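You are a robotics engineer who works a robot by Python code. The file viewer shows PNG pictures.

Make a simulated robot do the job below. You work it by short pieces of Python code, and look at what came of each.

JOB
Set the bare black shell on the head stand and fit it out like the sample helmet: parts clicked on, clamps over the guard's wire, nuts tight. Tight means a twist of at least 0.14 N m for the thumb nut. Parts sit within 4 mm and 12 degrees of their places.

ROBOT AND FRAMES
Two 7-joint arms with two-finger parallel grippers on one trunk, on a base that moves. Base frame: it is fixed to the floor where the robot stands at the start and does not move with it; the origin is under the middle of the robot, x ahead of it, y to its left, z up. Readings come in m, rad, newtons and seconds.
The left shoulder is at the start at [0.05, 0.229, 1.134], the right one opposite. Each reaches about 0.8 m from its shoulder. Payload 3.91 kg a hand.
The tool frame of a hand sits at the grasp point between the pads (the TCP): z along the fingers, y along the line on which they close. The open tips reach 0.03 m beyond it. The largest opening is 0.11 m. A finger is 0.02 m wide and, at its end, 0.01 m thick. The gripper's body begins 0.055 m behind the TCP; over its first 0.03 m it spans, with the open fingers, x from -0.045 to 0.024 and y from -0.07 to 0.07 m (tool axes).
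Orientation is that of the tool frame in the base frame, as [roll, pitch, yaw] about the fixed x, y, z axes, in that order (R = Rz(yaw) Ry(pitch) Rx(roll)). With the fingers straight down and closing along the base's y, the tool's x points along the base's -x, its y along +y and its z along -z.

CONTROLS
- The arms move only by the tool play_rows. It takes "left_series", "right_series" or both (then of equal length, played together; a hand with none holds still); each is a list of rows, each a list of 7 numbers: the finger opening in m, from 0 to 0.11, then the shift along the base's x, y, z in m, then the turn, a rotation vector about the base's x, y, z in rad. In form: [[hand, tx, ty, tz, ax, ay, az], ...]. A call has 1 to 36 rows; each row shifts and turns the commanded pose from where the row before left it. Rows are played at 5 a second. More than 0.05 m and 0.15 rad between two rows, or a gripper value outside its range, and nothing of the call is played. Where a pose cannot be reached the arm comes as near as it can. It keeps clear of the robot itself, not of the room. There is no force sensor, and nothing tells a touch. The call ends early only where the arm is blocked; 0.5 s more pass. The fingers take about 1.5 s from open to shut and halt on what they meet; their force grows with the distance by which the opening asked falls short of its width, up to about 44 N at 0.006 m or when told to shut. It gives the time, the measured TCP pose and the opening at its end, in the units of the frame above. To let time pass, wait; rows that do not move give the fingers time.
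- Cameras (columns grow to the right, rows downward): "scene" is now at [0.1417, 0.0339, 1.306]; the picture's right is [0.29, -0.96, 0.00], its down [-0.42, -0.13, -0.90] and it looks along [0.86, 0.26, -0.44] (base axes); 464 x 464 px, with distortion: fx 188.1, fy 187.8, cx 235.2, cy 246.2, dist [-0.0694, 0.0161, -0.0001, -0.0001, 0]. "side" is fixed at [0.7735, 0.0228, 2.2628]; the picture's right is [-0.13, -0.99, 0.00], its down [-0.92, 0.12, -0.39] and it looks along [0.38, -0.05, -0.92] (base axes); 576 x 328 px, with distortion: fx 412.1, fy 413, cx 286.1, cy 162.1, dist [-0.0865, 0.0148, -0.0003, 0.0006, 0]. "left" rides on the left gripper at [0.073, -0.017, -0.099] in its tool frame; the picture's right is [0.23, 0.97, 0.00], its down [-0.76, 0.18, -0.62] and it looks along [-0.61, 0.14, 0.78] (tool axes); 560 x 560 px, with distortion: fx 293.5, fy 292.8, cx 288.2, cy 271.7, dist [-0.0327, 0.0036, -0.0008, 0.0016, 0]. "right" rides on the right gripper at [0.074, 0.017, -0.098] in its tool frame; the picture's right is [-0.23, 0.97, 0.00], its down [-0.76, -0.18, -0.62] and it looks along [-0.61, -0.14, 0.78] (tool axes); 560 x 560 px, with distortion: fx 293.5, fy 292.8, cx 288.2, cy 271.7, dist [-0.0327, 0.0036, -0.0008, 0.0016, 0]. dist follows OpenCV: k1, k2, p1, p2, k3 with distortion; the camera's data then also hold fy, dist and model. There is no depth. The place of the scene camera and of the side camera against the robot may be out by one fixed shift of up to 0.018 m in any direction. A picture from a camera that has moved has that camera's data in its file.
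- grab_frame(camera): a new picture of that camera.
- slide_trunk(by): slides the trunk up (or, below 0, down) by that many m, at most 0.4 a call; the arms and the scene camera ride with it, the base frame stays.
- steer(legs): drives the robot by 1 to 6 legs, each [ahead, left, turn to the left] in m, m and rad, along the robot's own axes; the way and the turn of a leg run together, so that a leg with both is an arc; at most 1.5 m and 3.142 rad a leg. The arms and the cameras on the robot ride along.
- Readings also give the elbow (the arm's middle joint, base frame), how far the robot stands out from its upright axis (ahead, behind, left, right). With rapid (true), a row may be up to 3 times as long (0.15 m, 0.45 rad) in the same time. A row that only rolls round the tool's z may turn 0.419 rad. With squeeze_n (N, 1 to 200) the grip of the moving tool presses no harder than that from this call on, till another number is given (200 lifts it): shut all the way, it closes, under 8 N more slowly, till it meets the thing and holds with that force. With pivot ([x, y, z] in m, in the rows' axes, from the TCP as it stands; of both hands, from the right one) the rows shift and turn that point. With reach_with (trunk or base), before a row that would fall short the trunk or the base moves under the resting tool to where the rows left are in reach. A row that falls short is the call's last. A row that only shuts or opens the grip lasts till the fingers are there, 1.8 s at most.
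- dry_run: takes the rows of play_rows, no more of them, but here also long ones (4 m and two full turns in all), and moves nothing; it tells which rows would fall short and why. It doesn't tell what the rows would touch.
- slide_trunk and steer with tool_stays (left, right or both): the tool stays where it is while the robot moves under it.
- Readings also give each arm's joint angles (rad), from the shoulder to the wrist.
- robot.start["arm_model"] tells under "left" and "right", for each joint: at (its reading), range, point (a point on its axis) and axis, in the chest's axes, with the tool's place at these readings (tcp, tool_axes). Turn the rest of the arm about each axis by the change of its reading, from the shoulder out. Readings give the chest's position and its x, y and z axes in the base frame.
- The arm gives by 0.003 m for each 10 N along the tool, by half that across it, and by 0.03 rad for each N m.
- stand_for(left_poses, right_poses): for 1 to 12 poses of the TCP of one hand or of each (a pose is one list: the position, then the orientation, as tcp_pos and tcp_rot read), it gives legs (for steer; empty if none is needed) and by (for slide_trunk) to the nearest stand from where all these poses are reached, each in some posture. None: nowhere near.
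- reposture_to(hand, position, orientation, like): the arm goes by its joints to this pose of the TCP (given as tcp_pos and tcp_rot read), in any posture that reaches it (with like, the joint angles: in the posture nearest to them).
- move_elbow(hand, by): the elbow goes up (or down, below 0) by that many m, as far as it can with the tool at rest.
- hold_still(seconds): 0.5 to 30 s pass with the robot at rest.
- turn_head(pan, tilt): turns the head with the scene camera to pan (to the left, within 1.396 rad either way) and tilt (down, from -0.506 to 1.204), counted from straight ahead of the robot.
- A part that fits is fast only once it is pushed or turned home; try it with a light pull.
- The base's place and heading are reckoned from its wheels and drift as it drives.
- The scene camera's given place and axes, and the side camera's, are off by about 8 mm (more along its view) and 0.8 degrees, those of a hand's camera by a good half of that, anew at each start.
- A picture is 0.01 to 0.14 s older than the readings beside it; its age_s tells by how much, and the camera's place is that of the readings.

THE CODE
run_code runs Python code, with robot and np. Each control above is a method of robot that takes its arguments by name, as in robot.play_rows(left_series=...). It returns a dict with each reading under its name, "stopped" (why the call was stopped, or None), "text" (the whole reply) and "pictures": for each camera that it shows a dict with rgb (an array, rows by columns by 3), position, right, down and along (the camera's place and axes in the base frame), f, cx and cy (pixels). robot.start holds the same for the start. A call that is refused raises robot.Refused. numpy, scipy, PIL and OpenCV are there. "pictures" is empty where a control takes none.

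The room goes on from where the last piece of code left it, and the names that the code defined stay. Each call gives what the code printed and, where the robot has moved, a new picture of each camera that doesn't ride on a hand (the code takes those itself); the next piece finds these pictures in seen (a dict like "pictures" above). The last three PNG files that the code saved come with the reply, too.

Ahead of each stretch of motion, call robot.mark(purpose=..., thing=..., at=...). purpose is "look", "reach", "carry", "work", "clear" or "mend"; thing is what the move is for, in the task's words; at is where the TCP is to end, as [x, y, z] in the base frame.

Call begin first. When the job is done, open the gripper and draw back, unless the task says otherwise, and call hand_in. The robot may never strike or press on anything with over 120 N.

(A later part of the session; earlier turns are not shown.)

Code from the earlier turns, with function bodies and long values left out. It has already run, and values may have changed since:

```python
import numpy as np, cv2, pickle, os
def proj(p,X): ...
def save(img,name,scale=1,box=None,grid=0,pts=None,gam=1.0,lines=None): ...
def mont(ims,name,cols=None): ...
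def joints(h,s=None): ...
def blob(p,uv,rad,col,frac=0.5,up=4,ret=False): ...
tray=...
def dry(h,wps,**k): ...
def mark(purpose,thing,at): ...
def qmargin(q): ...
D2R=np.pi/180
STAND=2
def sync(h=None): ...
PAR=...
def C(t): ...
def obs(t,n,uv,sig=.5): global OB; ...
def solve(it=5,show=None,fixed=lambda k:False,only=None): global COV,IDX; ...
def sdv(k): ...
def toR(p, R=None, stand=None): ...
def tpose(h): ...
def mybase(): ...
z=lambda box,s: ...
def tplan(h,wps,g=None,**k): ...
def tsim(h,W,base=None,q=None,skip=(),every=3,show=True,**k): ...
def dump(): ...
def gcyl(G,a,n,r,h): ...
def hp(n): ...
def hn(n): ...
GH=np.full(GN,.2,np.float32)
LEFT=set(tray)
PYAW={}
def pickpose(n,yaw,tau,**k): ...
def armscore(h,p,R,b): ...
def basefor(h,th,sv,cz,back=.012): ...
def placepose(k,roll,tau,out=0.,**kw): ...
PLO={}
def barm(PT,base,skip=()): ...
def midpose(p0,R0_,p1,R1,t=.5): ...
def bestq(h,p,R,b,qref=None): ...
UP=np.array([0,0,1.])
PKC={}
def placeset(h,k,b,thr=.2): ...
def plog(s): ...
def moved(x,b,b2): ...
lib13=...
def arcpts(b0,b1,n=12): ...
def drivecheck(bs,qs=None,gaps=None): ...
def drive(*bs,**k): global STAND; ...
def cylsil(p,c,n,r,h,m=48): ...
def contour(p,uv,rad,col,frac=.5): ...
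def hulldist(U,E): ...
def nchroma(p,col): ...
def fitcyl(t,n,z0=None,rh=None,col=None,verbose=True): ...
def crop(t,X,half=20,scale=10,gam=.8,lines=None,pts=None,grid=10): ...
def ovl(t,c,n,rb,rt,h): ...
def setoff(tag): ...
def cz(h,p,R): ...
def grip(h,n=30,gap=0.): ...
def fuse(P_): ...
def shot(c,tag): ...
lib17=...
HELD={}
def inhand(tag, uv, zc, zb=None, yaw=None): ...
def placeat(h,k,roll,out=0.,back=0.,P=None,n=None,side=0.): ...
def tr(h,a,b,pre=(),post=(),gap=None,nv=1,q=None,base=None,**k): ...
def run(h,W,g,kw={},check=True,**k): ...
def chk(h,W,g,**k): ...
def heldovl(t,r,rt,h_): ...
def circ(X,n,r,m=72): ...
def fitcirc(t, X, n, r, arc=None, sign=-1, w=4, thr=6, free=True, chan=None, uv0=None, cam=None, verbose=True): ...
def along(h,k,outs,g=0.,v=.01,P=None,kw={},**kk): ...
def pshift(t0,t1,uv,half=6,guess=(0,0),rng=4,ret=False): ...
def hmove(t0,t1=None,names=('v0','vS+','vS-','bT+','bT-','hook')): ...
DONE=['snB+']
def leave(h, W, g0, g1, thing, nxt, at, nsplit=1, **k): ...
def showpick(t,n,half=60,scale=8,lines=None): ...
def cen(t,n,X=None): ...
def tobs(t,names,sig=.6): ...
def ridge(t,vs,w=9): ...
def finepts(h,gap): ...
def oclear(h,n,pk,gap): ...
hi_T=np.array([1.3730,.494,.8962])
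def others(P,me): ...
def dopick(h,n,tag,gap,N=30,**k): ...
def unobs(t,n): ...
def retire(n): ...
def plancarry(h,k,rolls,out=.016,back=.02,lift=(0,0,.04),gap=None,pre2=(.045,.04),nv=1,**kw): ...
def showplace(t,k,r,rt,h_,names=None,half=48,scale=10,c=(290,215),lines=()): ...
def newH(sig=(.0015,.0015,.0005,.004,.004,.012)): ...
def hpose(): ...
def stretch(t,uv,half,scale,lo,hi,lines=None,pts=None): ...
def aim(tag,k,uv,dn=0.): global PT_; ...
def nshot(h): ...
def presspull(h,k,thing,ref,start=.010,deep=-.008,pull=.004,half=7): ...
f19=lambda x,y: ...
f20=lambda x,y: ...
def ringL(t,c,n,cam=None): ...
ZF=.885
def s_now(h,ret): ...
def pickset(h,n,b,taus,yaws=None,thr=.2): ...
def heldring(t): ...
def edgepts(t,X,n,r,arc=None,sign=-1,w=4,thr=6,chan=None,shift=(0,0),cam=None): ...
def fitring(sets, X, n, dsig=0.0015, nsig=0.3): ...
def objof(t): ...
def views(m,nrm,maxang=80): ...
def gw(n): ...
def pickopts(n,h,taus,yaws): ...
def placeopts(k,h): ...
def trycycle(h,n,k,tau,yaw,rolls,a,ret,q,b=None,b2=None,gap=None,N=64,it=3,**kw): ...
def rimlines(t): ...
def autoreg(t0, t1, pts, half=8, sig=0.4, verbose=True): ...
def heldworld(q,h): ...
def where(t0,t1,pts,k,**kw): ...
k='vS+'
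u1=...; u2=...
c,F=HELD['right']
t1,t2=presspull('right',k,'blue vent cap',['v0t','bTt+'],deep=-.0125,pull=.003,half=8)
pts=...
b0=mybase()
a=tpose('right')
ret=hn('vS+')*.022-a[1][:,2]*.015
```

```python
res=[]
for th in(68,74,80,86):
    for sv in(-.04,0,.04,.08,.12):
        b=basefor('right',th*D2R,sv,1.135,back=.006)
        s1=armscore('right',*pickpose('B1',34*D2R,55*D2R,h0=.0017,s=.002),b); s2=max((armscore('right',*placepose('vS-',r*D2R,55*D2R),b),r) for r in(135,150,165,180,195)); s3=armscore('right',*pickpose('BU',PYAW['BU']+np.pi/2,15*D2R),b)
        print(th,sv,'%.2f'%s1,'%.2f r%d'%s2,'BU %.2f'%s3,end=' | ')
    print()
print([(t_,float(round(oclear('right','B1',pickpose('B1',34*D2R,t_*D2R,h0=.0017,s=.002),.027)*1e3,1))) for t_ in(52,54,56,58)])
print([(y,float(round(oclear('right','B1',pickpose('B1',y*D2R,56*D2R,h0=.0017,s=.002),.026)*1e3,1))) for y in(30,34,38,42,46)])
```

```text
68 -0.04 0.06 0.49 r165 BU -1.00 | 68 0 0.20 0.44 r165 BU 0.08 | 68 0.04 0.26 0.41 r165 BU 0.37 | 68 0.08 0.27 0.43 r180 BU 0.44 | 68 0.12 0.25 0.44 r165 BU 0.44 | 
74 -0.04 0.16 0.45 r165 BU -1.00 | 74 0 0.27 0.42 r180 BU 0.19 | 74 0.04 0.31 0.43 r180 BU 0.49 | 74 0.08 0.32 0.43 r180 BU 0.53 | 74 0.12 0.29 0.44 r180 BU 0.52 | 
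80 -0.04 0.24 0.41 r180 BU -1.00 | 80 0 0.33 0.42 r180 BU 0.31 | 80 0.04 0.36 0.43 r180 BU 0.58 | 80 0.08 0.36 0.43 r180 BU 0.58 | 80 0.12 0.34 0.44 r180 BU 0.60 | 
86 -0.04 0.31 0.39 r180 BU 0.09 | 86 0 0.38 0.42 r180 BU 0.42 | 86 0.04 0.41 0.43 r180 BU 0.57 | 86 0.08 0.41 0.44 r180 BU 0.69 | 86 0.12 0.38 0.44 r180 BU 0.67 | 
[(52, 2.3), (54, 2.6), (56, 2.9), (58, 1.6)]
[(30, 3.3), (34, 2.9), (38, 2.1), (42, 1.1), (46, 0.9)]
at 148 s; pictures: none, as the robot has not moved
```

```python
for th,sv in[(80,.04),(80,.10)]:
    b2=basefor('right',th*D2R,sv,1.135,back=.008); print(b2)
    pk=pickpose('B1',34*D2R,56*D2R,h0=.0017,s=.002); ready=(np.array([1.29,.29,.99]),pk[1]); rd0=moved(ready,b2,b0)
    W,q1,s=tr('right',a,rd0,pre=[(a[0]+ret,a[1])],gap=.03,near=[0]); drivecheck([b2],{'right':q1,'left':joints('left')})
    o=trycycle('right','B1','vS-',56,34,(160,175,190),ready,None,q1,b=b2,gap=.027,s=.002,N=128,it=5)
```

```text
[0.5194 0.0305 1.3963 1.135 ]
1.00 m 1.24 arm 4.14 self 8.20 body 4.22 fing 1.49 err 1.48 rows 15 q [ 1.92  1.86 -1.94  1.67 -2.41  0.83  0.94]
wheel-leg 0.461  edge 0.007 | right hand 0.039 helmet arm 0.039 end [1.29 0.29 0.99] | left hand 0.155 sample arm 0.138 end [0.06 0.52 1.09]
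B1 t56 y34 o3.0 | 0.98 m 1.32 arm 0.98 self 8.11 body 2.62 fing 2.63 err 1.27 rows 10 q [ 1.49  1.38 -1.79  1.11 -2.32  0.56  1.1 ]
      vS- r160 0.46 m 0.46 arm 0.76 self 8.14 body 1.12 fing 1.02 err 1.44 rows 16 q [ 2.34  1.16 -1.69  1.77 -1.5   1.85  0.38]
      vS- r175 0.56 m 0.56 arm 0.73 self 8.24 body 0.84 fing 0.93 err 1.24 rows 21 q [ 2.33  1.19 -1.68  1.64 -1.33  1.82  0.14]
      vS- r190 0.51 m 0.51 arm 0.96 self 8.20 body 1.61 fing 1.61 err 1.29 rows 20 q [ 2.31  1.18 -1.7   1.49 -1.15  1.83 -0.11]
[0.5194 0.0905 1.3963 1.135 ]
1.00 m 1.29 arm 4.17 self 8.26 body 4.32 fing 1.82 err 1.48 rows 15 q [ 1.87  2.03 -1.85  1.76 -2.35  0.8   0.81]
wheel-leg 0.461  edge 0.004 | right hand 0.039 helmet arm 0.039 end [1.29 0.29 0.99] | left hand 0.155 sample arm 0.138 end [0.06 0.58 1.09]
B1 t56 y34 o3.0 | 0.94 m 1.63 arm 0.94 self 8.99 body 3.20 fing 4.41 err 1.48 rows 3 q [ 1.75  1.57 -2.06  1.29 -2.37  0.54  1.12]
      vS- r160 0.36 m 0.36 arm 0.82 self 8.59 body 0.50 fing 0.55 err 1.46 rows 14 q [ 2.66  1.29 -1.94  1.93 -1.4   1.89  0.4 ]
      vS- r175 0.44 m 0.44 arm 0.97 self 8.70 body 0.61 fing 1.12 err 1.35 rows 18 q [ 2.58  1.33 -1.85  1.81 -1.26  1.88  0.17]
      vS- r190 0.49 m 0.51 arm 0.85 self 8.67 body 0.49 fing 0.99 err 1.35 rows 19 q [ 2.65  1.32 -1.99  1.67 -1.07  1.85 -0.08]
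at 148 s; pictures: none, as the robot has not moved
```

```python
bP=basefor('right',80*D2R,.05,1.135,back=.012); TAU=56*D2R; YAW=34*D2R
pk=pickpose('B1',YAW,TAU,h0=.0017,s=.002); ready=(np.array([1.29,.28,1.0]),pk[1]); rd0=moved(ready,bP,b0)
W,q1,s=tr('right',a,rd0,pre=[(a[0]+ret,a[1])],gap=.03,near=[0],it=5); sim=chk('right',W,.03); drivecheck([bP],{'right':sim[-1][0],'left':joints('left')})
if s>.8:
    leave('right',W,.03,.027,'blue vent cap','blue vent cap',rd0[0]); mark('reach','blue vent cap',toR(ready[0])); drive(bP)
    t=nshot('right'); shot('scene','sc23'); shot('side','sd15'); print(t)
    p=C(t); q=C('sc23'); mont([save(p,None,1.7,pts=[proj(p,PAR['p',m]) for m in LEFT]),save(q,None,4,(150,150,390,390),gam=.7,pts=[proj(q,PAR['p',m]) for m in list(LEFT)+['screwFR','screwFL','mB0','mBL','mR','mYB']])],'a1.png')
```

```text
1.00 m 1.17 arm 4.06 self 8.12 body 4.49 fing 1.69 err 1.49 rows 15 q [ 1.89  1.91 -1.87  1.69 -2.36  0.83  0.87]
right 18 rows margin 0.35 (j2) err 0.000 0.00 clear 0.102 self 0.131 hand 0.004 helmet row 0 q [ 1.94  1.91 -1.9   1.69 -2.36  0.84  0.85]
wheel-leg 0.461  edge 0.007 | right hand 0.047 helmet arm 0.047 end [1.29 0.28 1.  ] | left hand 0.155 sample arm 0.138 end [0.06 0.53 1.09]
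right at [1.3114 0.0305 1.0022] meas-cmd mm [ 0.1 -1.7  1.9] deg [-0.09 -0.58 -0.27] gap 0.027 q [ 1.9   1.91 -1.86  1.69 -2.36  0.84  0.86] elb [ 0.93 -0.2   1.1 ] cz 1.1321
legs [[-0.053 -0.035  0.359]] base [0.5144 0.0456 1.3964 1.1309] stand 5 t 154.5
r47
at 154 s; pictures: scene, side, a1.png
```

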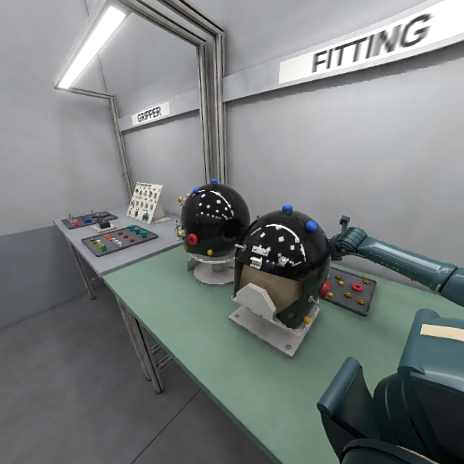

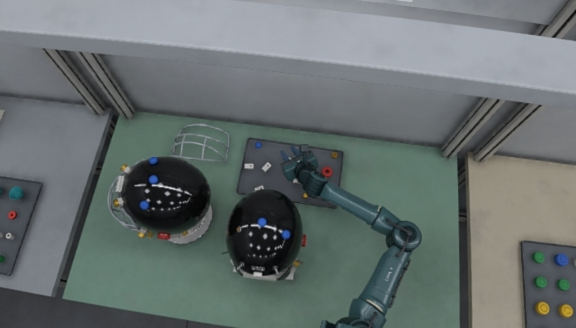

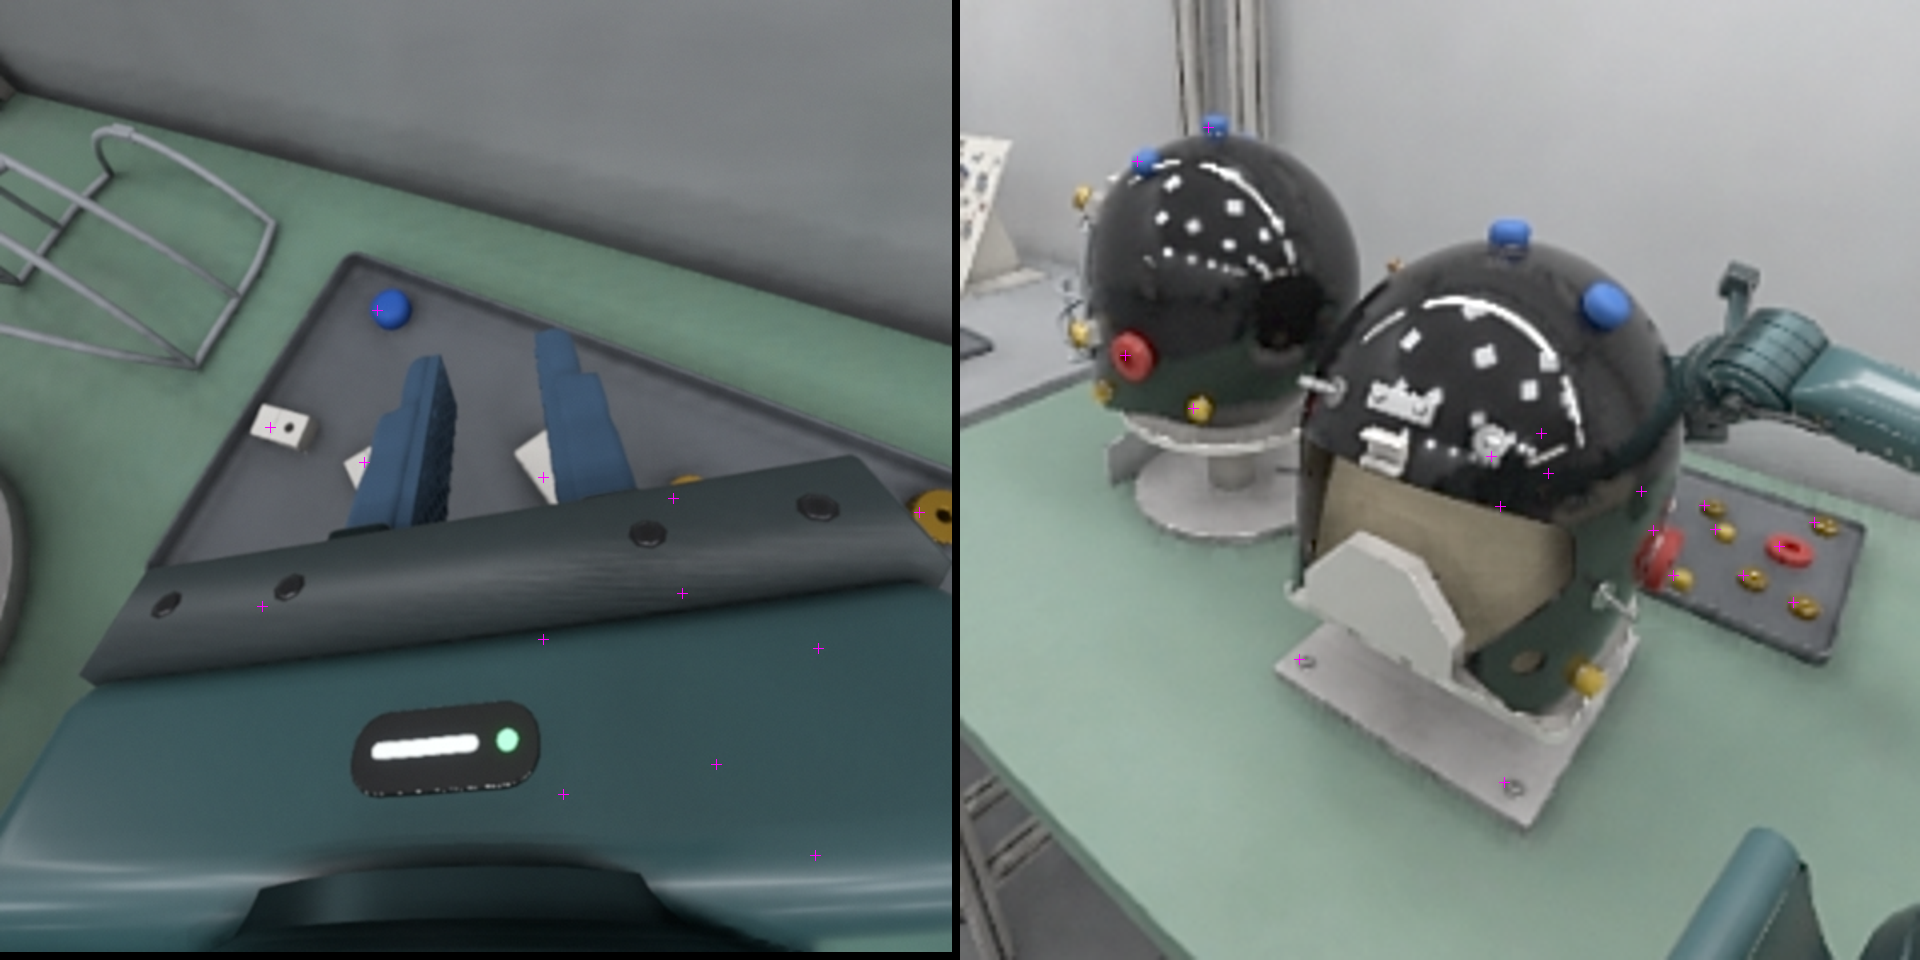

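```python
tray.update(mB0=(0,'blue',.0115),mBL=(0,'blue',.0115),mR=(0,'red',.02),mYB=(0,'yellow',.009),mYF=(0,'yellow',.009))
def register(t,big,small=(),sig=.6):
    p=C(t); D=[]
    for n in big:
        X=PAR['p',n]; d=np.linalg.norm(X-p['position']); col=tray[n][1]; c=blob(nchroma(p,col),proj(p,X),tray[n][2]*p['f']/d*1.5+2,col,.45); obs(t,n,c,sig); print(n,(c-proj(p,X)).round(1),end=' ')
    solve(3,show=(t,))
    if small: tobs(t,small,sig)
    print('stand',STAND,mybase().round(4),(sdv(('dr',STAND))*1e3).round(1))
register('sc23',['R2','mR','mB0','mBL'],['N1','N2','N3','N4','Y3','mYB'])
register('r47',['B1'])
f=z((150,150),4); obs('sc23','screwFR',f(1514-960,789),.5); obs('sc23','screwFL',f(1306-960,662),.5); solve(2,show=('sc23','r47')); print(mybase())
pk=pickpose('B1',YAW,TAU,h0=.0017,s=.002); W=[tpose('right'),(pk[0]+UP*.024,pk[1])]; sim=chk('right',W,.027)
if min(barm(np.array([x[3][[1,3,5]] for x in sim])[None],mybase())[0][0])>.015:
    run('right',W,.027); t=nshot('right'); print(t); tobs(t,['B1'],.4)
    showpick(t,'B1',60,8,lines=ovl(t,np.r_[PAR['p','B1'][:2],ZF],UP,.0115,.0115,.008)+rimlines(t))
```

```text
R2 [2.4 1.1] mR [ 1.9 -0.4] mB0 [ 1.7 -0. ] mBL [2.1 0.2] sc23 4 rms 0.21 worst mR [-0.1  0.3] | nuis [0. 0. 0.] [ 0.   -0.   -0.01]
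N1 [0.1 0. ] N2 [1.3 3.1] N3 [0.1 0. ] N4 [0.1 0.2] Y3 [-0.9 -1.8] mYB [-0.3 -0.2] sc23 10 rms 1.22 worst N2 [-1.3 -2.9] | nuis [0.  0.1 0. ] [ 0.   -0.01 -0.01]
stand 5 [0.5167 0.0452 1.4072 1.1309] [2.1 5.  6.1]
B1 [-0.5 -2.2] r47 1 rms 0.15 worst B1 [0.  0.1] | nuis [0.1 0.3 0.1] [-0.03  0.01 -0.  ]
stand 5 [0.5155 0.0443 1.407  1.1309] [1.5 4.9 5.7]
sc23 12 rms 1.13 worst N2 [-1.3 -2.9] | nuis [ 0.1 -0.1  0.4] [ 0.03 -0.   -0.04]
r47 1 rms 0.23 worst B1 [0.  0.2] | nuis [0.  0.5 0.2] [-0.05  0.01 -0.01]
[0.5143 0.0481 1.4027 1.1309]
right 5 rows margin 0.43 (j3) err 0.000 0.00 clear 0.022 self 0.148 hand 0.027 helmet row 1 q [ 1.77  1.43 -2.14  1.14 -2.3   0.51  1.13]
right at [1.3534 0.3657 0.9373] meas-cmd mm [-1.7 -4.4  1.5] deg [ 0.05 -0.42 -0.14] gap 0.027 q [ 1.72  1.43 -2.08  1.14 -2.32  0.52  1.14] elb [1.06 0.05 1.13] cz 1.1309
r48
B1 [-0.2 -0.5] r48 1 rms 0.01 worst B1 [0. 0.] | nuis [0.  0.1 0. ] [-0.01  0.    0.  ]
at 156 s; pictures: scene, side, a1.png
```

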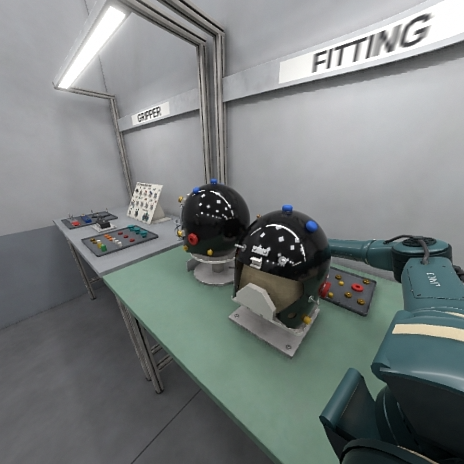

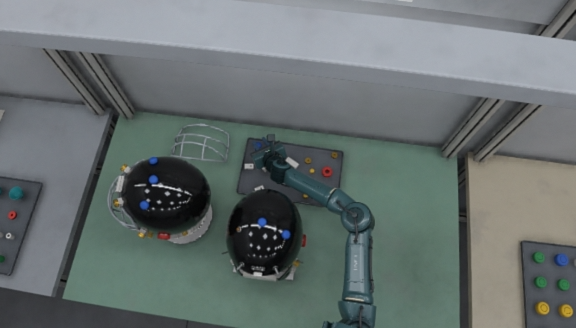

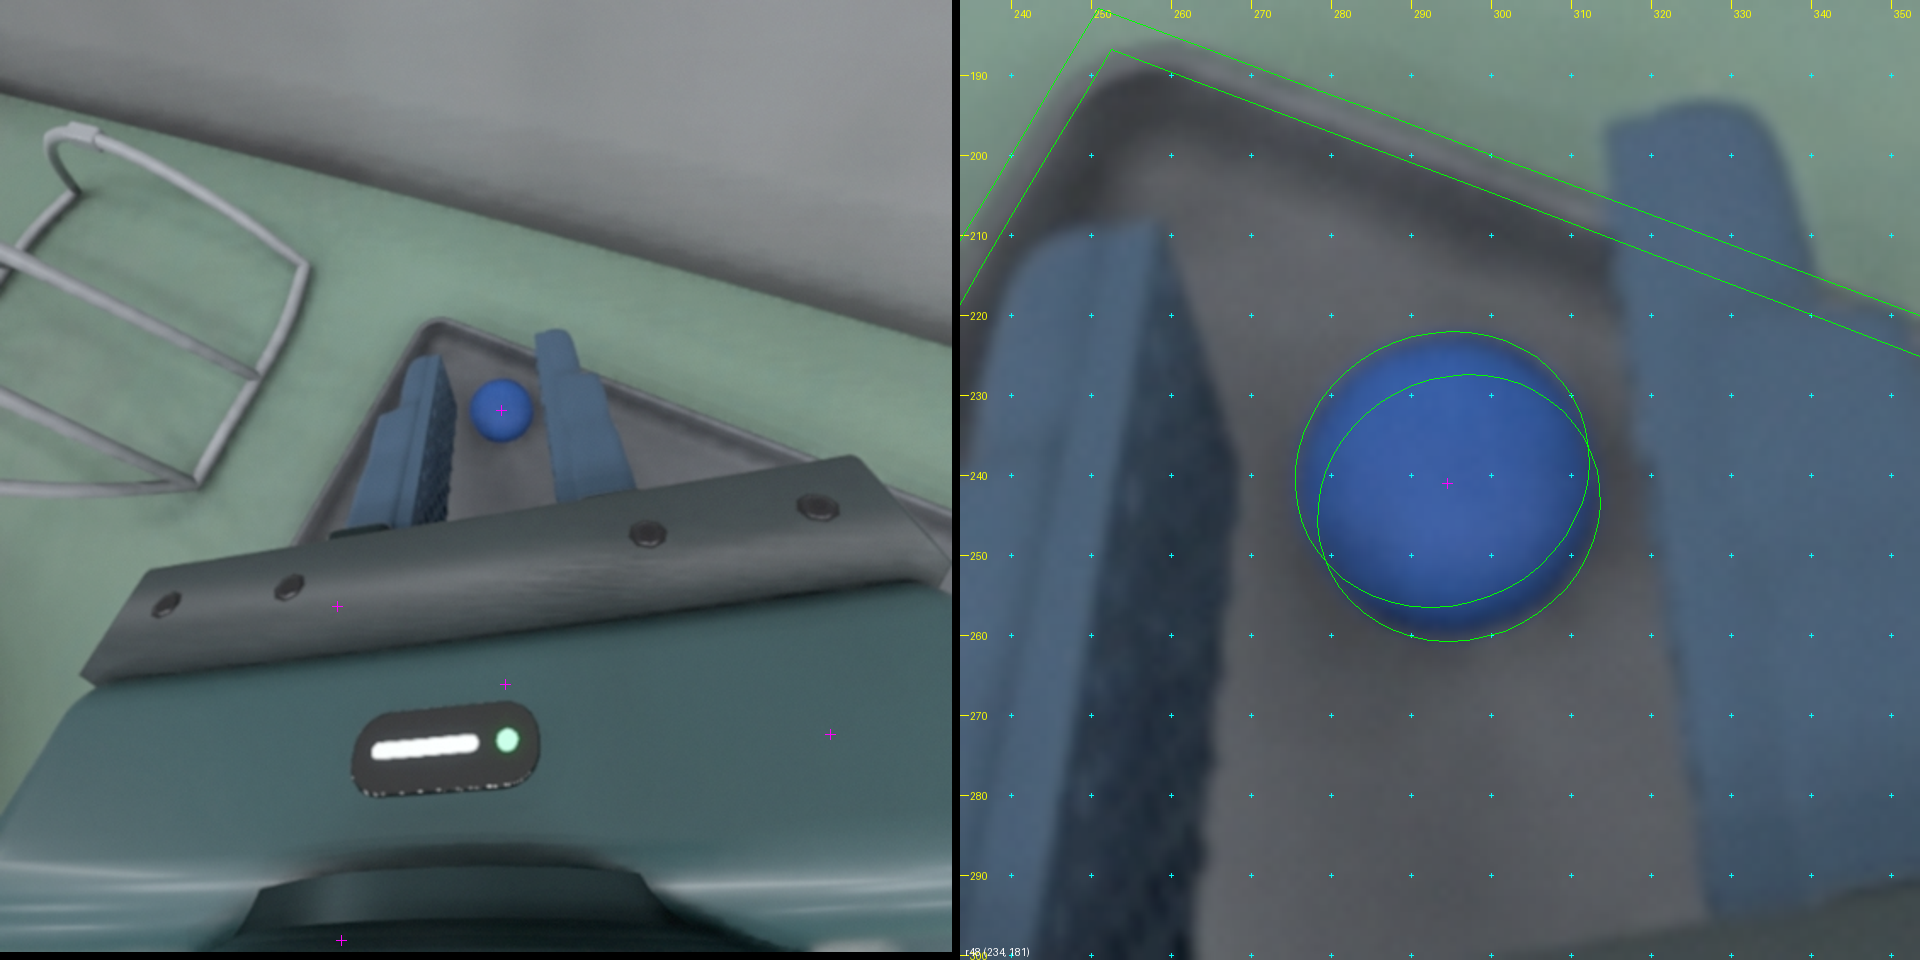

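```python
unobs('sc23','N2'); unobs('sc23','Y3'); solve(2,show=('sc23','r47','r48')); sync()
exec(lib13.replace("    if r.get('stopped'): sync()\n","    sync()\n"))
ok=dopick('right','B1','r48',.027,N=44,h0=.0017,s=.002); t=nshot('right'); print(t)
showpick(t,'B1',48,10,lines=ovl(t,np.r_[PAR['p','B1'][:2],ZF],UP,.0115,.0115,.008))
```

```text
sc23 10 rms 0.26 worst mYB [0.3 0.3] | nuis [ 0.1 -0.2  0.5] [ 0.03 -0.   -0.04]
r47 1 rms 0.20 worst B1 [0.  0.2] | nuis [0.  0.4 0.1] [-0.04  0.   -0.01]
r48 1 rms 0.01 worst B1 [0. 0.] | nuis [0.  0.1 0. ] [-0.01  0.    0.  ]
offset cmd-true mm [ 0.1 -0.7  1.1] deg [0.03 0.07 0.03]
right at [1.3567 0.368  0.9133] meas-cmd mm [ 1.4 -1.5  0.5] deg [-0.23 -0.03  0.27] gap 0.027 q [ 1.65  1.38 -2.09  1.08 -2.31  0.45  1.19] elb [1.06 0.06 1.13] cz 1.1309
gap 0.0214
r49
at 158 s; pictures: scene, side, a1.png
```

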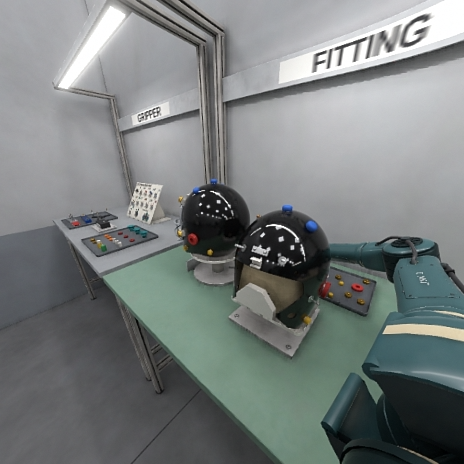

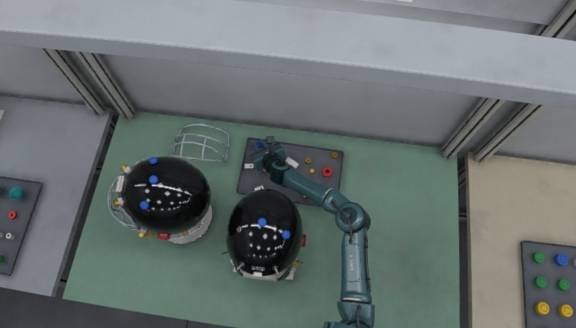

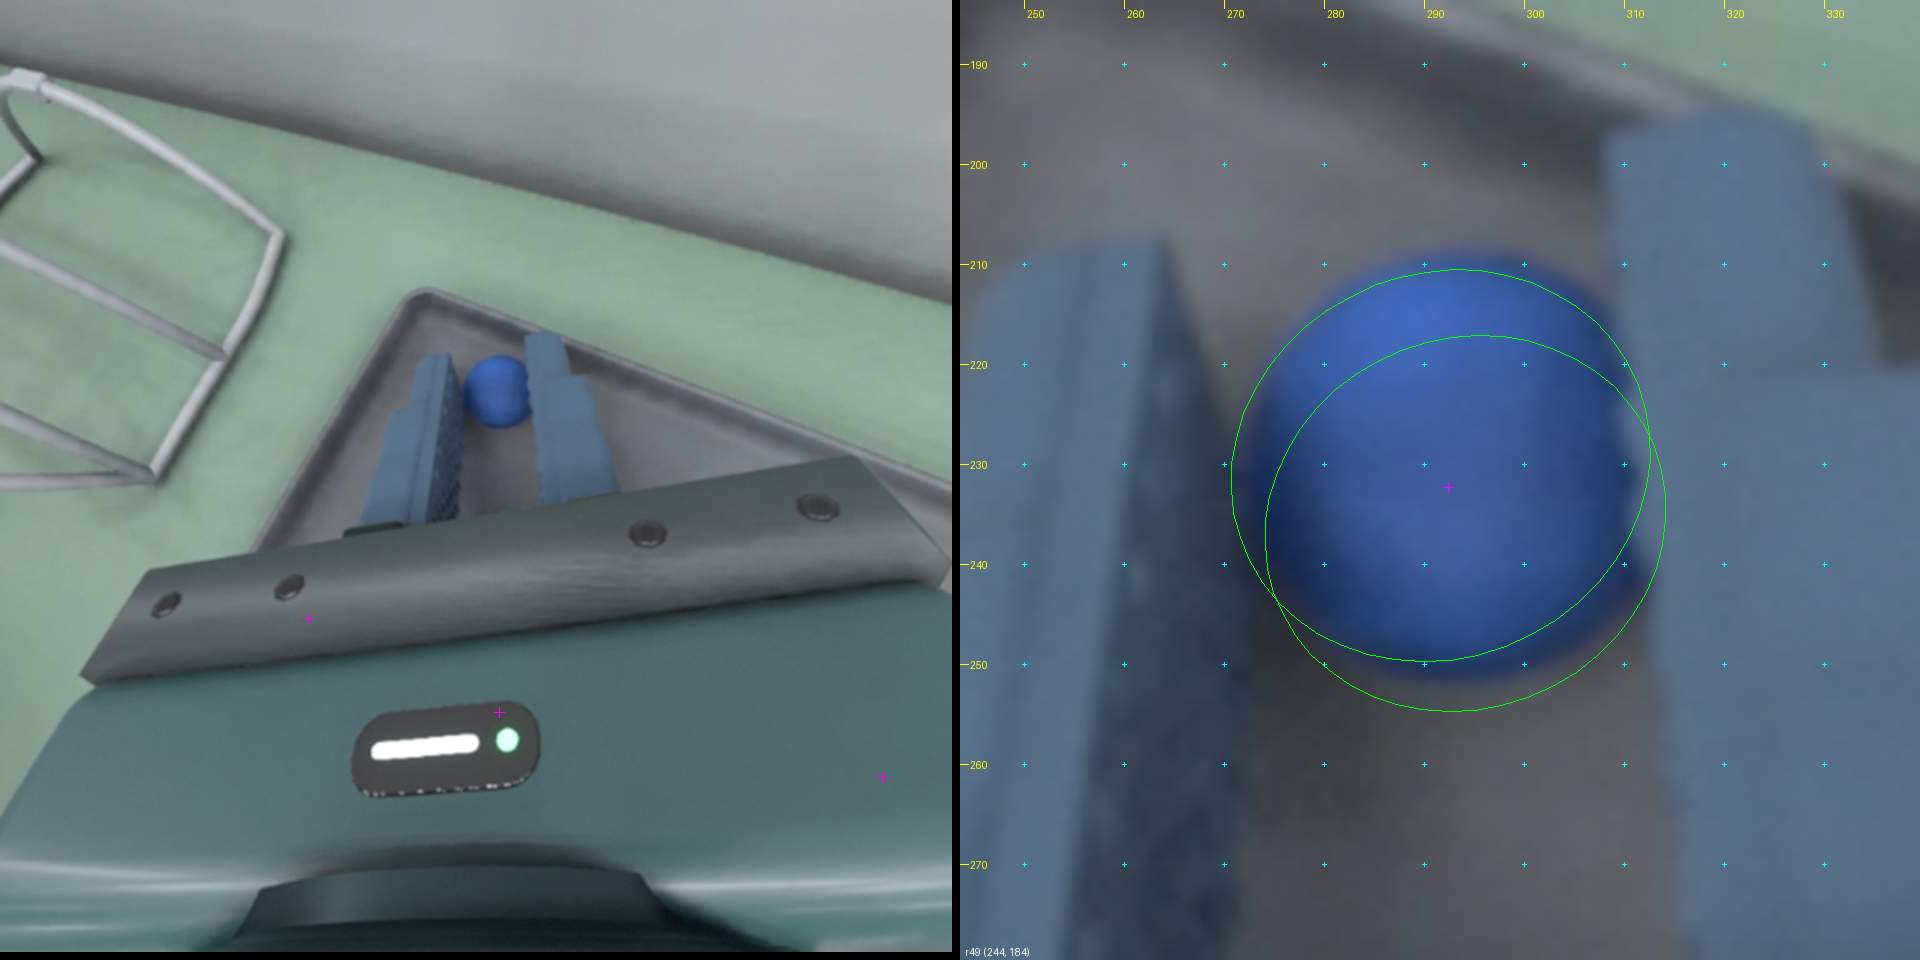

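```python
inhand('r49',(293.3,230.),ZF+.004); k='vS-'
PL=plancarry('right',k,(165,180,195),out=.016,back=.024,pre2=(.03,.055),lift=(-.003,-.003,.045),it=6,N=128,nv=2)
def dryW(h,W,g,**k_):
    T=tplan(h,[(p,R,g) for p,R in W[1:]]); return dry(h,T,**k_)
r_=max(PL,key=lambda r:PL[r][2]); ROLL=r_*D2R; W=PL[r_][0]; sim=tsim('right',tplan('right',[(p,R,.022) for p,R in W[1:]]),every=2); r=dryW('right',W+[placeat('right',k,ROLL,-.012)],0.)
```

```text
part in tool mm [-11.9   0.1  34.5] axis [ 0.829  0.003 -0.559]
165 helmet 0.023 0.43 m 0.43 arm 0.91 self 8.40 body 1.49 fing 1.80 err 1.40 rows 24 q [ 2.79  1.14 -2.11  1.72 -1.28  1.8   0.26]
180 helmet 0.023 0.45 m 0.45 arm 0.91 self 8.44 body 1.53 fing 1.53 err 1.42 rows 21 q [ 2.79  1.15 -2.17  1.56 -1.11  1.79 -0.02]
195 helmet 0.024 0.30 m 0.30 arm 0.91 self 8.32 body 1.13 fing 0.67 err 1.07 rows 18 q [ 2.73  1.13 -2.2   1.37 -0.93  1.83 -0.29]
r 0 [1.34 0.4  0.93] q [ 1.72  1.44 -2.07  1.15 -2.31  0.52  1.13] m3 0.50 e 0.000 0.00 elb [1.06 0.07 1.13] arm 0.023 self 0.149 table 0.030
r 2 [1.32 0.4  1.  ] q [ 1.9   1.5  -1.97  1.17 -1.84  0.7   0.48] m3 0.60 e 0.000 0.00 elb [1.06 0.05 1.14] arm 0.044 self 0.150 helmet 0.058
r 4 [1.3  0.4  1.04] q [ 1.99  1.45 -1.88  1.02 -1.5   0.97  0.03] m3 0.69 e 0.000 0.00 elb [1.06 0.06 1.15] arm 0.066 self 0.149 wall 0.092
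r 6 [1.28 0.41 1.09] q [ 2.05  1.31 -1.8   0.76 -1.29  1.29 -0.26] m6 0.72 e 0.000 0.00 elb [1.05 0.1  1.17] arm 0.065 self 0.145 wall 0.094
r 8 [1.22 0.43 1.15] q [ 2.15  1.38 -1.75  1.01 -1.27  1.31 -0.12] m6 0.70 e 0.000 0.00 elb [1.06 0.08 1.17] arm 0.075 self 0.147 helmet 0.079
r 10 [1.15 0.46 1.19] q [ 2.19  1.45 -1.71  1.33 -1.3   1.15  0.1 ] m1 0.77 e 0.000 0.00 elb [1.06 0.05 1.16] arm 0.059 self 0.149 sample 0.048
r 12 [1.08 0.47 1.24] q [ 2.23  1.45 -1.68  1.54 -1.35  1.04  0.28] m1 0.74 e 0.000 0.00 elb [1.06 0.05 1.16] arm 0.050 self 0.149 sample 0.043
r 14 [1.04 0.45 1.25] q [ 2.31  1.39 -1.64  1.54 -1.32  1.33  0.21] m1 0.66 e 0.000 0.00 elb [1.06 0.06 1.18] arm 0.071 self 0.148 helmet 0.054
r 16 [1.02 0.42 1.26] q [ 2.38  1.32 -1.62  1.52 -1.3   1.61  0.13] m6 0.39 e 0.000 0.00 elb [1.05 0.08 1.2 ] arm 0.070 self 0.145 helmet 0.050
r 18 [1.   0.39 1.27] q [ 2.43  1.24 -1.62  1.5  -1.26  1.86  0.07] m6 0.14 e 0.000 0.00 elb [1.04 0.09 1.22] arm 0.093 self 0.141 helmet 0.042
r 20 [0.98 0.37 1.25] q [ 2.43  1.2  -1.64  1.54 -1.24  1.97  0.04] m6 0.04 e 0.000 0.00 elb [1.04 0.1  1.23] arm 0.082 self 0.140 helmet 0.029
r 21 [0.98 0.38 1.24] q [ 2.4   1.21 -1.65  1.56 -1.25  1.94  0.05] m6 0.07 e 0.000 0.00 elb [1.04 0.1  1.23] arm 0.081 self 0.140 helmet 0.018
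right 22 rows margin 0.03 (j6) err 0.000 0.00 clear 0.023 self 0.139 hand 0.018 helmet row 21 q [ 2.4   1.21 -1.65  1.56 -1.25  1.94  0.05]
22 rows: every row is in reach
at 158 s; pictures: scene, side
```

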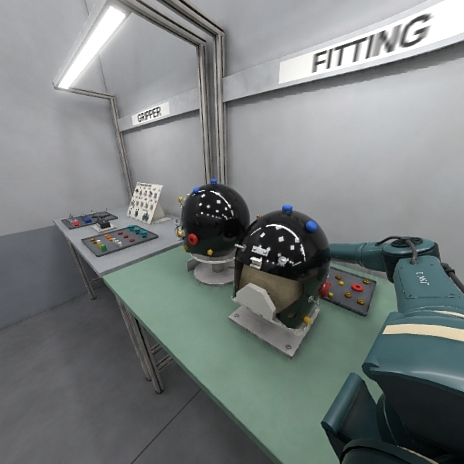

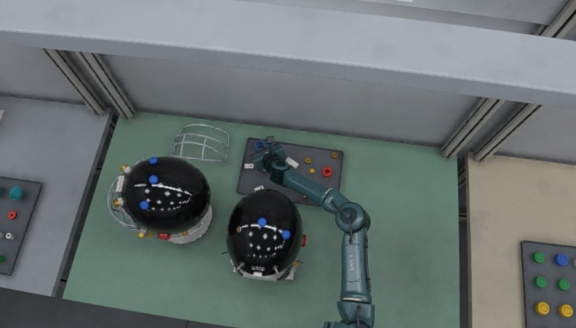

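```python
PL=plancarry('right',k,(168,176),out=.016,back=.024,pre2=(.022,.045),lift=(-.003,-.003,.045),it=5,N=128,nv=1,w=.02)
best=None
for r in PL:
    sim=chk('right',PL[r][0],.022); m=min(qmargin(x[0]).min() for x in sim)
    if best is None or m>best[0]: best=(m,r)
r_=best[1]; ROLL=r_*D2R; W=PL[r_][0]; print(r_,[w[0].round(3) for w in W]); r=dryW('right',W+[placeat('right',k,ROLL,-.012)],0.)
```

```text
168 helmet 0.023 0.39 m 0.39 arm 0.87 self 8.51 body 0.62 fing 1.12 err 1.44 rows 14 q [ 2.75  1.16 -2.07  1.69 -1.26  1.82  0.21]
176 helmet 0.023 0.44 m 0.44 arm 0.86 self 8.54 body 0.71 fing 1.35 err 1.40 rows 16 q [ 2.74  1.17 -2.09  1.61 -1.18  1.81  0.07]
right 16 rows margin 0.02 (j6) err 0.000 0.00 clear 0.022 self 0.139 hand 0.013 helmet row 10 q [ 2.39  1.2  -1.6   1.69 -1.38  1.96  0.25]
right 18 rows margin 0.02 (j6) err 0.000 0.00 clear 0.021 self 0.140 hand 0.018 helmet row 17 q [ 2.35  1.21 -1.57  1.61 -1.31  1.96  0.12]
168 [array([1.341, 0.401, 0.913]), array([1.338, 0.398, 0.958]), array([1.246, 0.503, 1.107]), array([0.967, 0.365, 1.259]), array([0.968, 0.378, 1.241])]
17 rows: every row is in reach
at 158 s; pictures: scene, side
```

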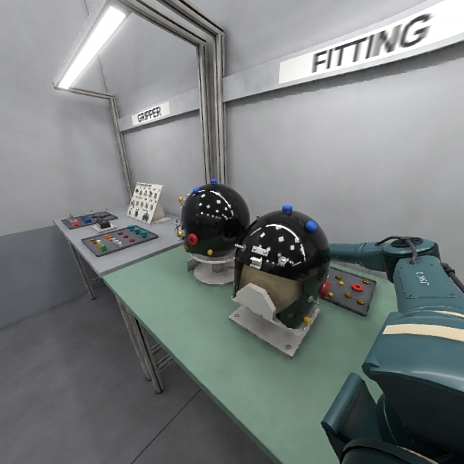

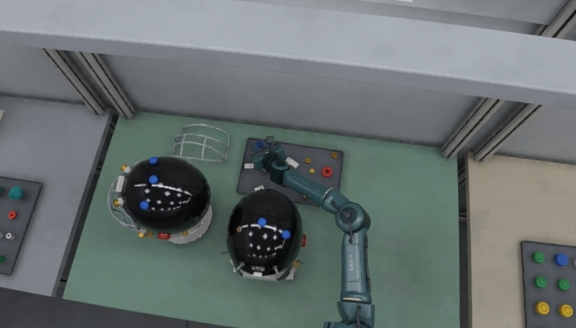

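```python
ROLL=172*D2R; a=tpose('right'); hv=placeat('right',k,ROLL,.016,.024)
m1=midpose(*a,*hv,.45)[1]; m2=midpose(*a,*hv,.88)[1]
W=[a,(a[0]+[-.003,-.003,.045],a[1]),(np.array([1.22,.41,1.16]),m1),(np.array([1.04,.405,1.272]),m2),hv]
sim=tsim('right',tplan('right',[(p,R,.022) for p,R in W[1:]]),every=3); r=dryW('right',W+[placeat('right',k,ROLL,-.012)],0.)
if 'every row' in r['text']:
    mark('carry','blue vent cap',toR(placeat('right',k,ROLL)[0])); run('right',W,0.); t=nshot('right'); print(t)
    u1,L1=fitcirc(t,hp(k),hn(k),.008,arc=(40,220),w=6); u2,L2=fitcirc(t,hp(k)+hn(k)*.004,hn(k),.004,chan='yellow',w=6); showplace(t,k,.0115,.0115,.008,lines=[L1,L2]); print(u1,u2)
```

```text
r 0 [1.34 0.4  0.94] q [ 1.72  1.44 -2.07  1.16 -2.31  0.52  1.12] m3 0.50 e 0.000 0.00 elb [1.06 0.07 1.13] arm 0.023 self 0.149 table 0.031
r 3 [1.28 0.4  1.06] q [ 2.01  1.55 -1.87  1.38 -2.02  0.96  0.47] m3 0.70 e 0.000 0.00 elb [1.06 0.03 1.14] arm 0.033 self 0.151 helmet 0.036
r 6 [1.2  0.41 1.16] q [ 2.21  1.43 -1.7   1.39 -1.83  1.43  0.13] m6 0.58 e 0.000 0.00 elb [1.06 0.06 1.17] arm 0.050 self 0.149 helmet 0.052
r 9 [1.09 0.41 1.24] q [ 2.33  1.26 -1.62  1.42 -1.63  1.8   0.05] m6 0.21 e 0.000 0.00 elb [1.05 0.09 1.21] arm 0.052 self 0.143 helmet 0.050
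r 12 [0.98 0.38 1.25] q [ 2.36  1.2  -1.57  1.61 -1.38  1.96  0.16] m6 0.05 e 0.000 0.00 elb [1.04 0.1  1.22] arm 0.077 self 0.140 helmet 0.022
r 13 [0.97 0.38 1.24] q [ 2.36  1.2  -1.57  1.65 -1.35  1.96  0.18] m6 0.04 e 0.000 0.00 elb [1.04 0.1  1.22] arm 0.078 self 0.140 helmet 0.017
right 14 rows margin 0.04 (j6) err 0.000 0.00 clear 0.023 self 0.138 hand 0.017 helmet row 13 q [ 2.36  1.2  -1.57  1.65 -1.35  1.96  0.18]
15 rows: every row is in reach
right at [0.9871 0.3606 1.2426] meas-cmd mm [ 2.3 -1.2  1. ] deg [-0.    0.15  0.12] gap 0.0212 q [ 2.42  1.19 -1.66  1.62 -1.33  1.93  0.15] elb [1.04 0.07 1.23] cz 1.1301
r50
r50 shift [-0.4 -0.8] r 8.1 n 35 med 0.02
r50 shift [-0.5 -0.8] r 3.8 n 72 med 0.08
[289.7266 207.7223] [288.4424 204.7161]
at 161 s; pictures: scene, side, a1.png
```

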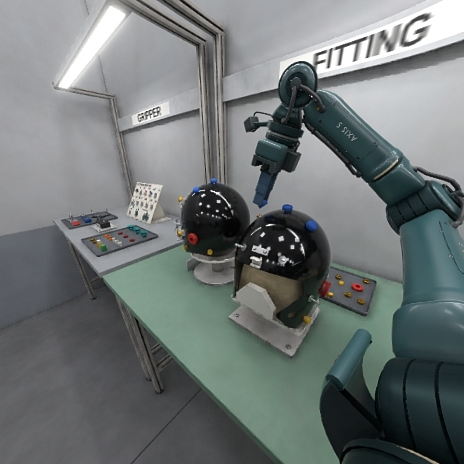

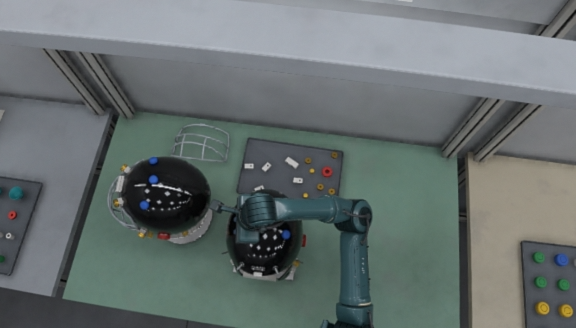

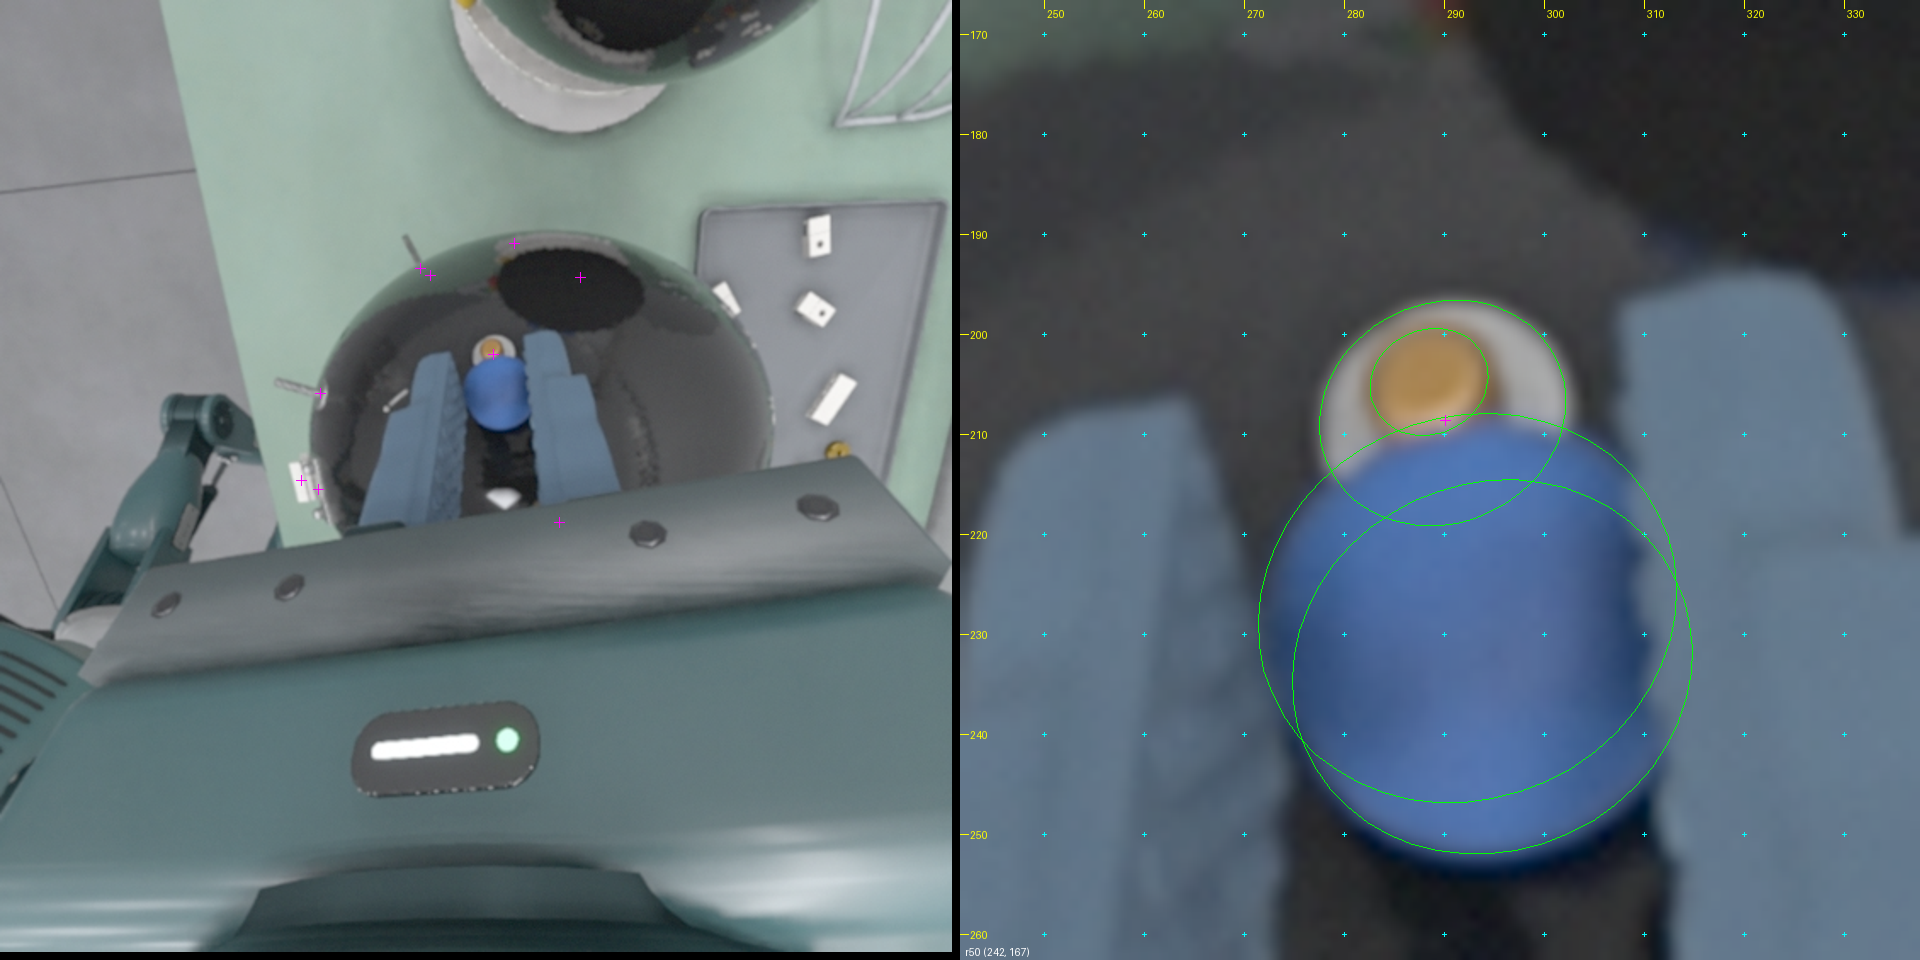

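```python
c,F=HELD['right']; HELD['right']=(c+[0,.0002,0]-F[:,0]*.0006,F)
newH(); obs('r50','H:vS-',u1,.4); obs('r50','H:vSt-',u2,.5); obs('r50','H:bTt-',(276/1.7,382/1.7),1.); obs('r50','H:bSt-',(406/1.7,236/1.7),1.); solve(2,show=('r50',)); aim('r50',k,u1)
t1,t2=presspull('right',k,'blue vent cap',['bSt-','bTt-'],deep=-.012,pull=.0035,half=8)
pts=[(hp('bSt-'),(239,140)),(hp('bTt-'),(164,225)),(hp('hook'),(176,280)),(hp('bT-'),(188,231))]
for t in(t1,t2): where('r50',t,pts,k)
showplace(t2,k,.0115,.0115,.008,c=(290,225))
```

```text
r50 4 rms 0.53 worst H:bSt- [-0.8  0.1] | nuis [-0.1  0.1 -0.1] [ 0.   -0.03 -0.  ]
offset cmd-true mm [-2.4  0.7 -0.9] deg [-0.07 -0.18 -0.1 ]
aim vs model mm [-0.  0. -0.]
right at [0.9854 0.3712 1.2139] meas-cmd mm [ 0.7  5.2 10.4] deg [ 2.17 -0.04  0.09] gap 0.0213 q [ 2.37  1.25 -1.66  1.71 -1.37  1.84  0.17] elb [1.05 0.07 1.21] cz 1.129
part by reading, mm (ahead,side,out) [ 0.1 -0.   0.1] tilt 2.1
shell moved mm:  v0(11.2,-1.8)? vS+(-0.4,-0.6) vS-(-12.2,8.8)? bT+(-0.0,-0.4) bT-(-0.0,0.1) hook(-0.2,-0.4)
right at [0.9845 0.3735 1.216 ] meas-cmd mm [ 1.7 -1.6  0.2] deg [-0.08 -0.12  0.11] gap 0.0213 q [ 2.36  1.21 -1.66  1.67 -1.36  1.87  0.17] elb [1.04 0.08 1.22] cz 1.1296
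part by reading, mm (ahead,side,out) [-0.4  0.6  2.5] tilt 0.3
shell moved mm:  v0(12.2,-8.9)? vS+(-0.9,0.2) vS-(-12.2,8.8)? bT+(-0.5,-0.1) bT-(0.2,-0.3) hook(-0.2,0.2)
bSt- shift press->pull [-2.  -5.5] if free [1.6 3.1]
bTt- shift press->pull [-0.7 -1.3] if free [3.9 2.4]
part in picture [0.4 0.6] r51 r52
r51 4 patches, residual 0.52 corr [-0.8  0.   0.1  0.4 -0.1  0.6]
r51 part by vision (ahead,side,out) mm [-0.2  0.7 -0.1] tilt 2.1
r52 4 patches, residual 1.62 corr [ 0.2 -0.6  0.9  0.9  0.4  1.1]
r52 part by vision (ahead,side,out) mm [0.1 0.4 0.2] tilt 0.3
at 164 s; pictures: scene, side, a1.png
```

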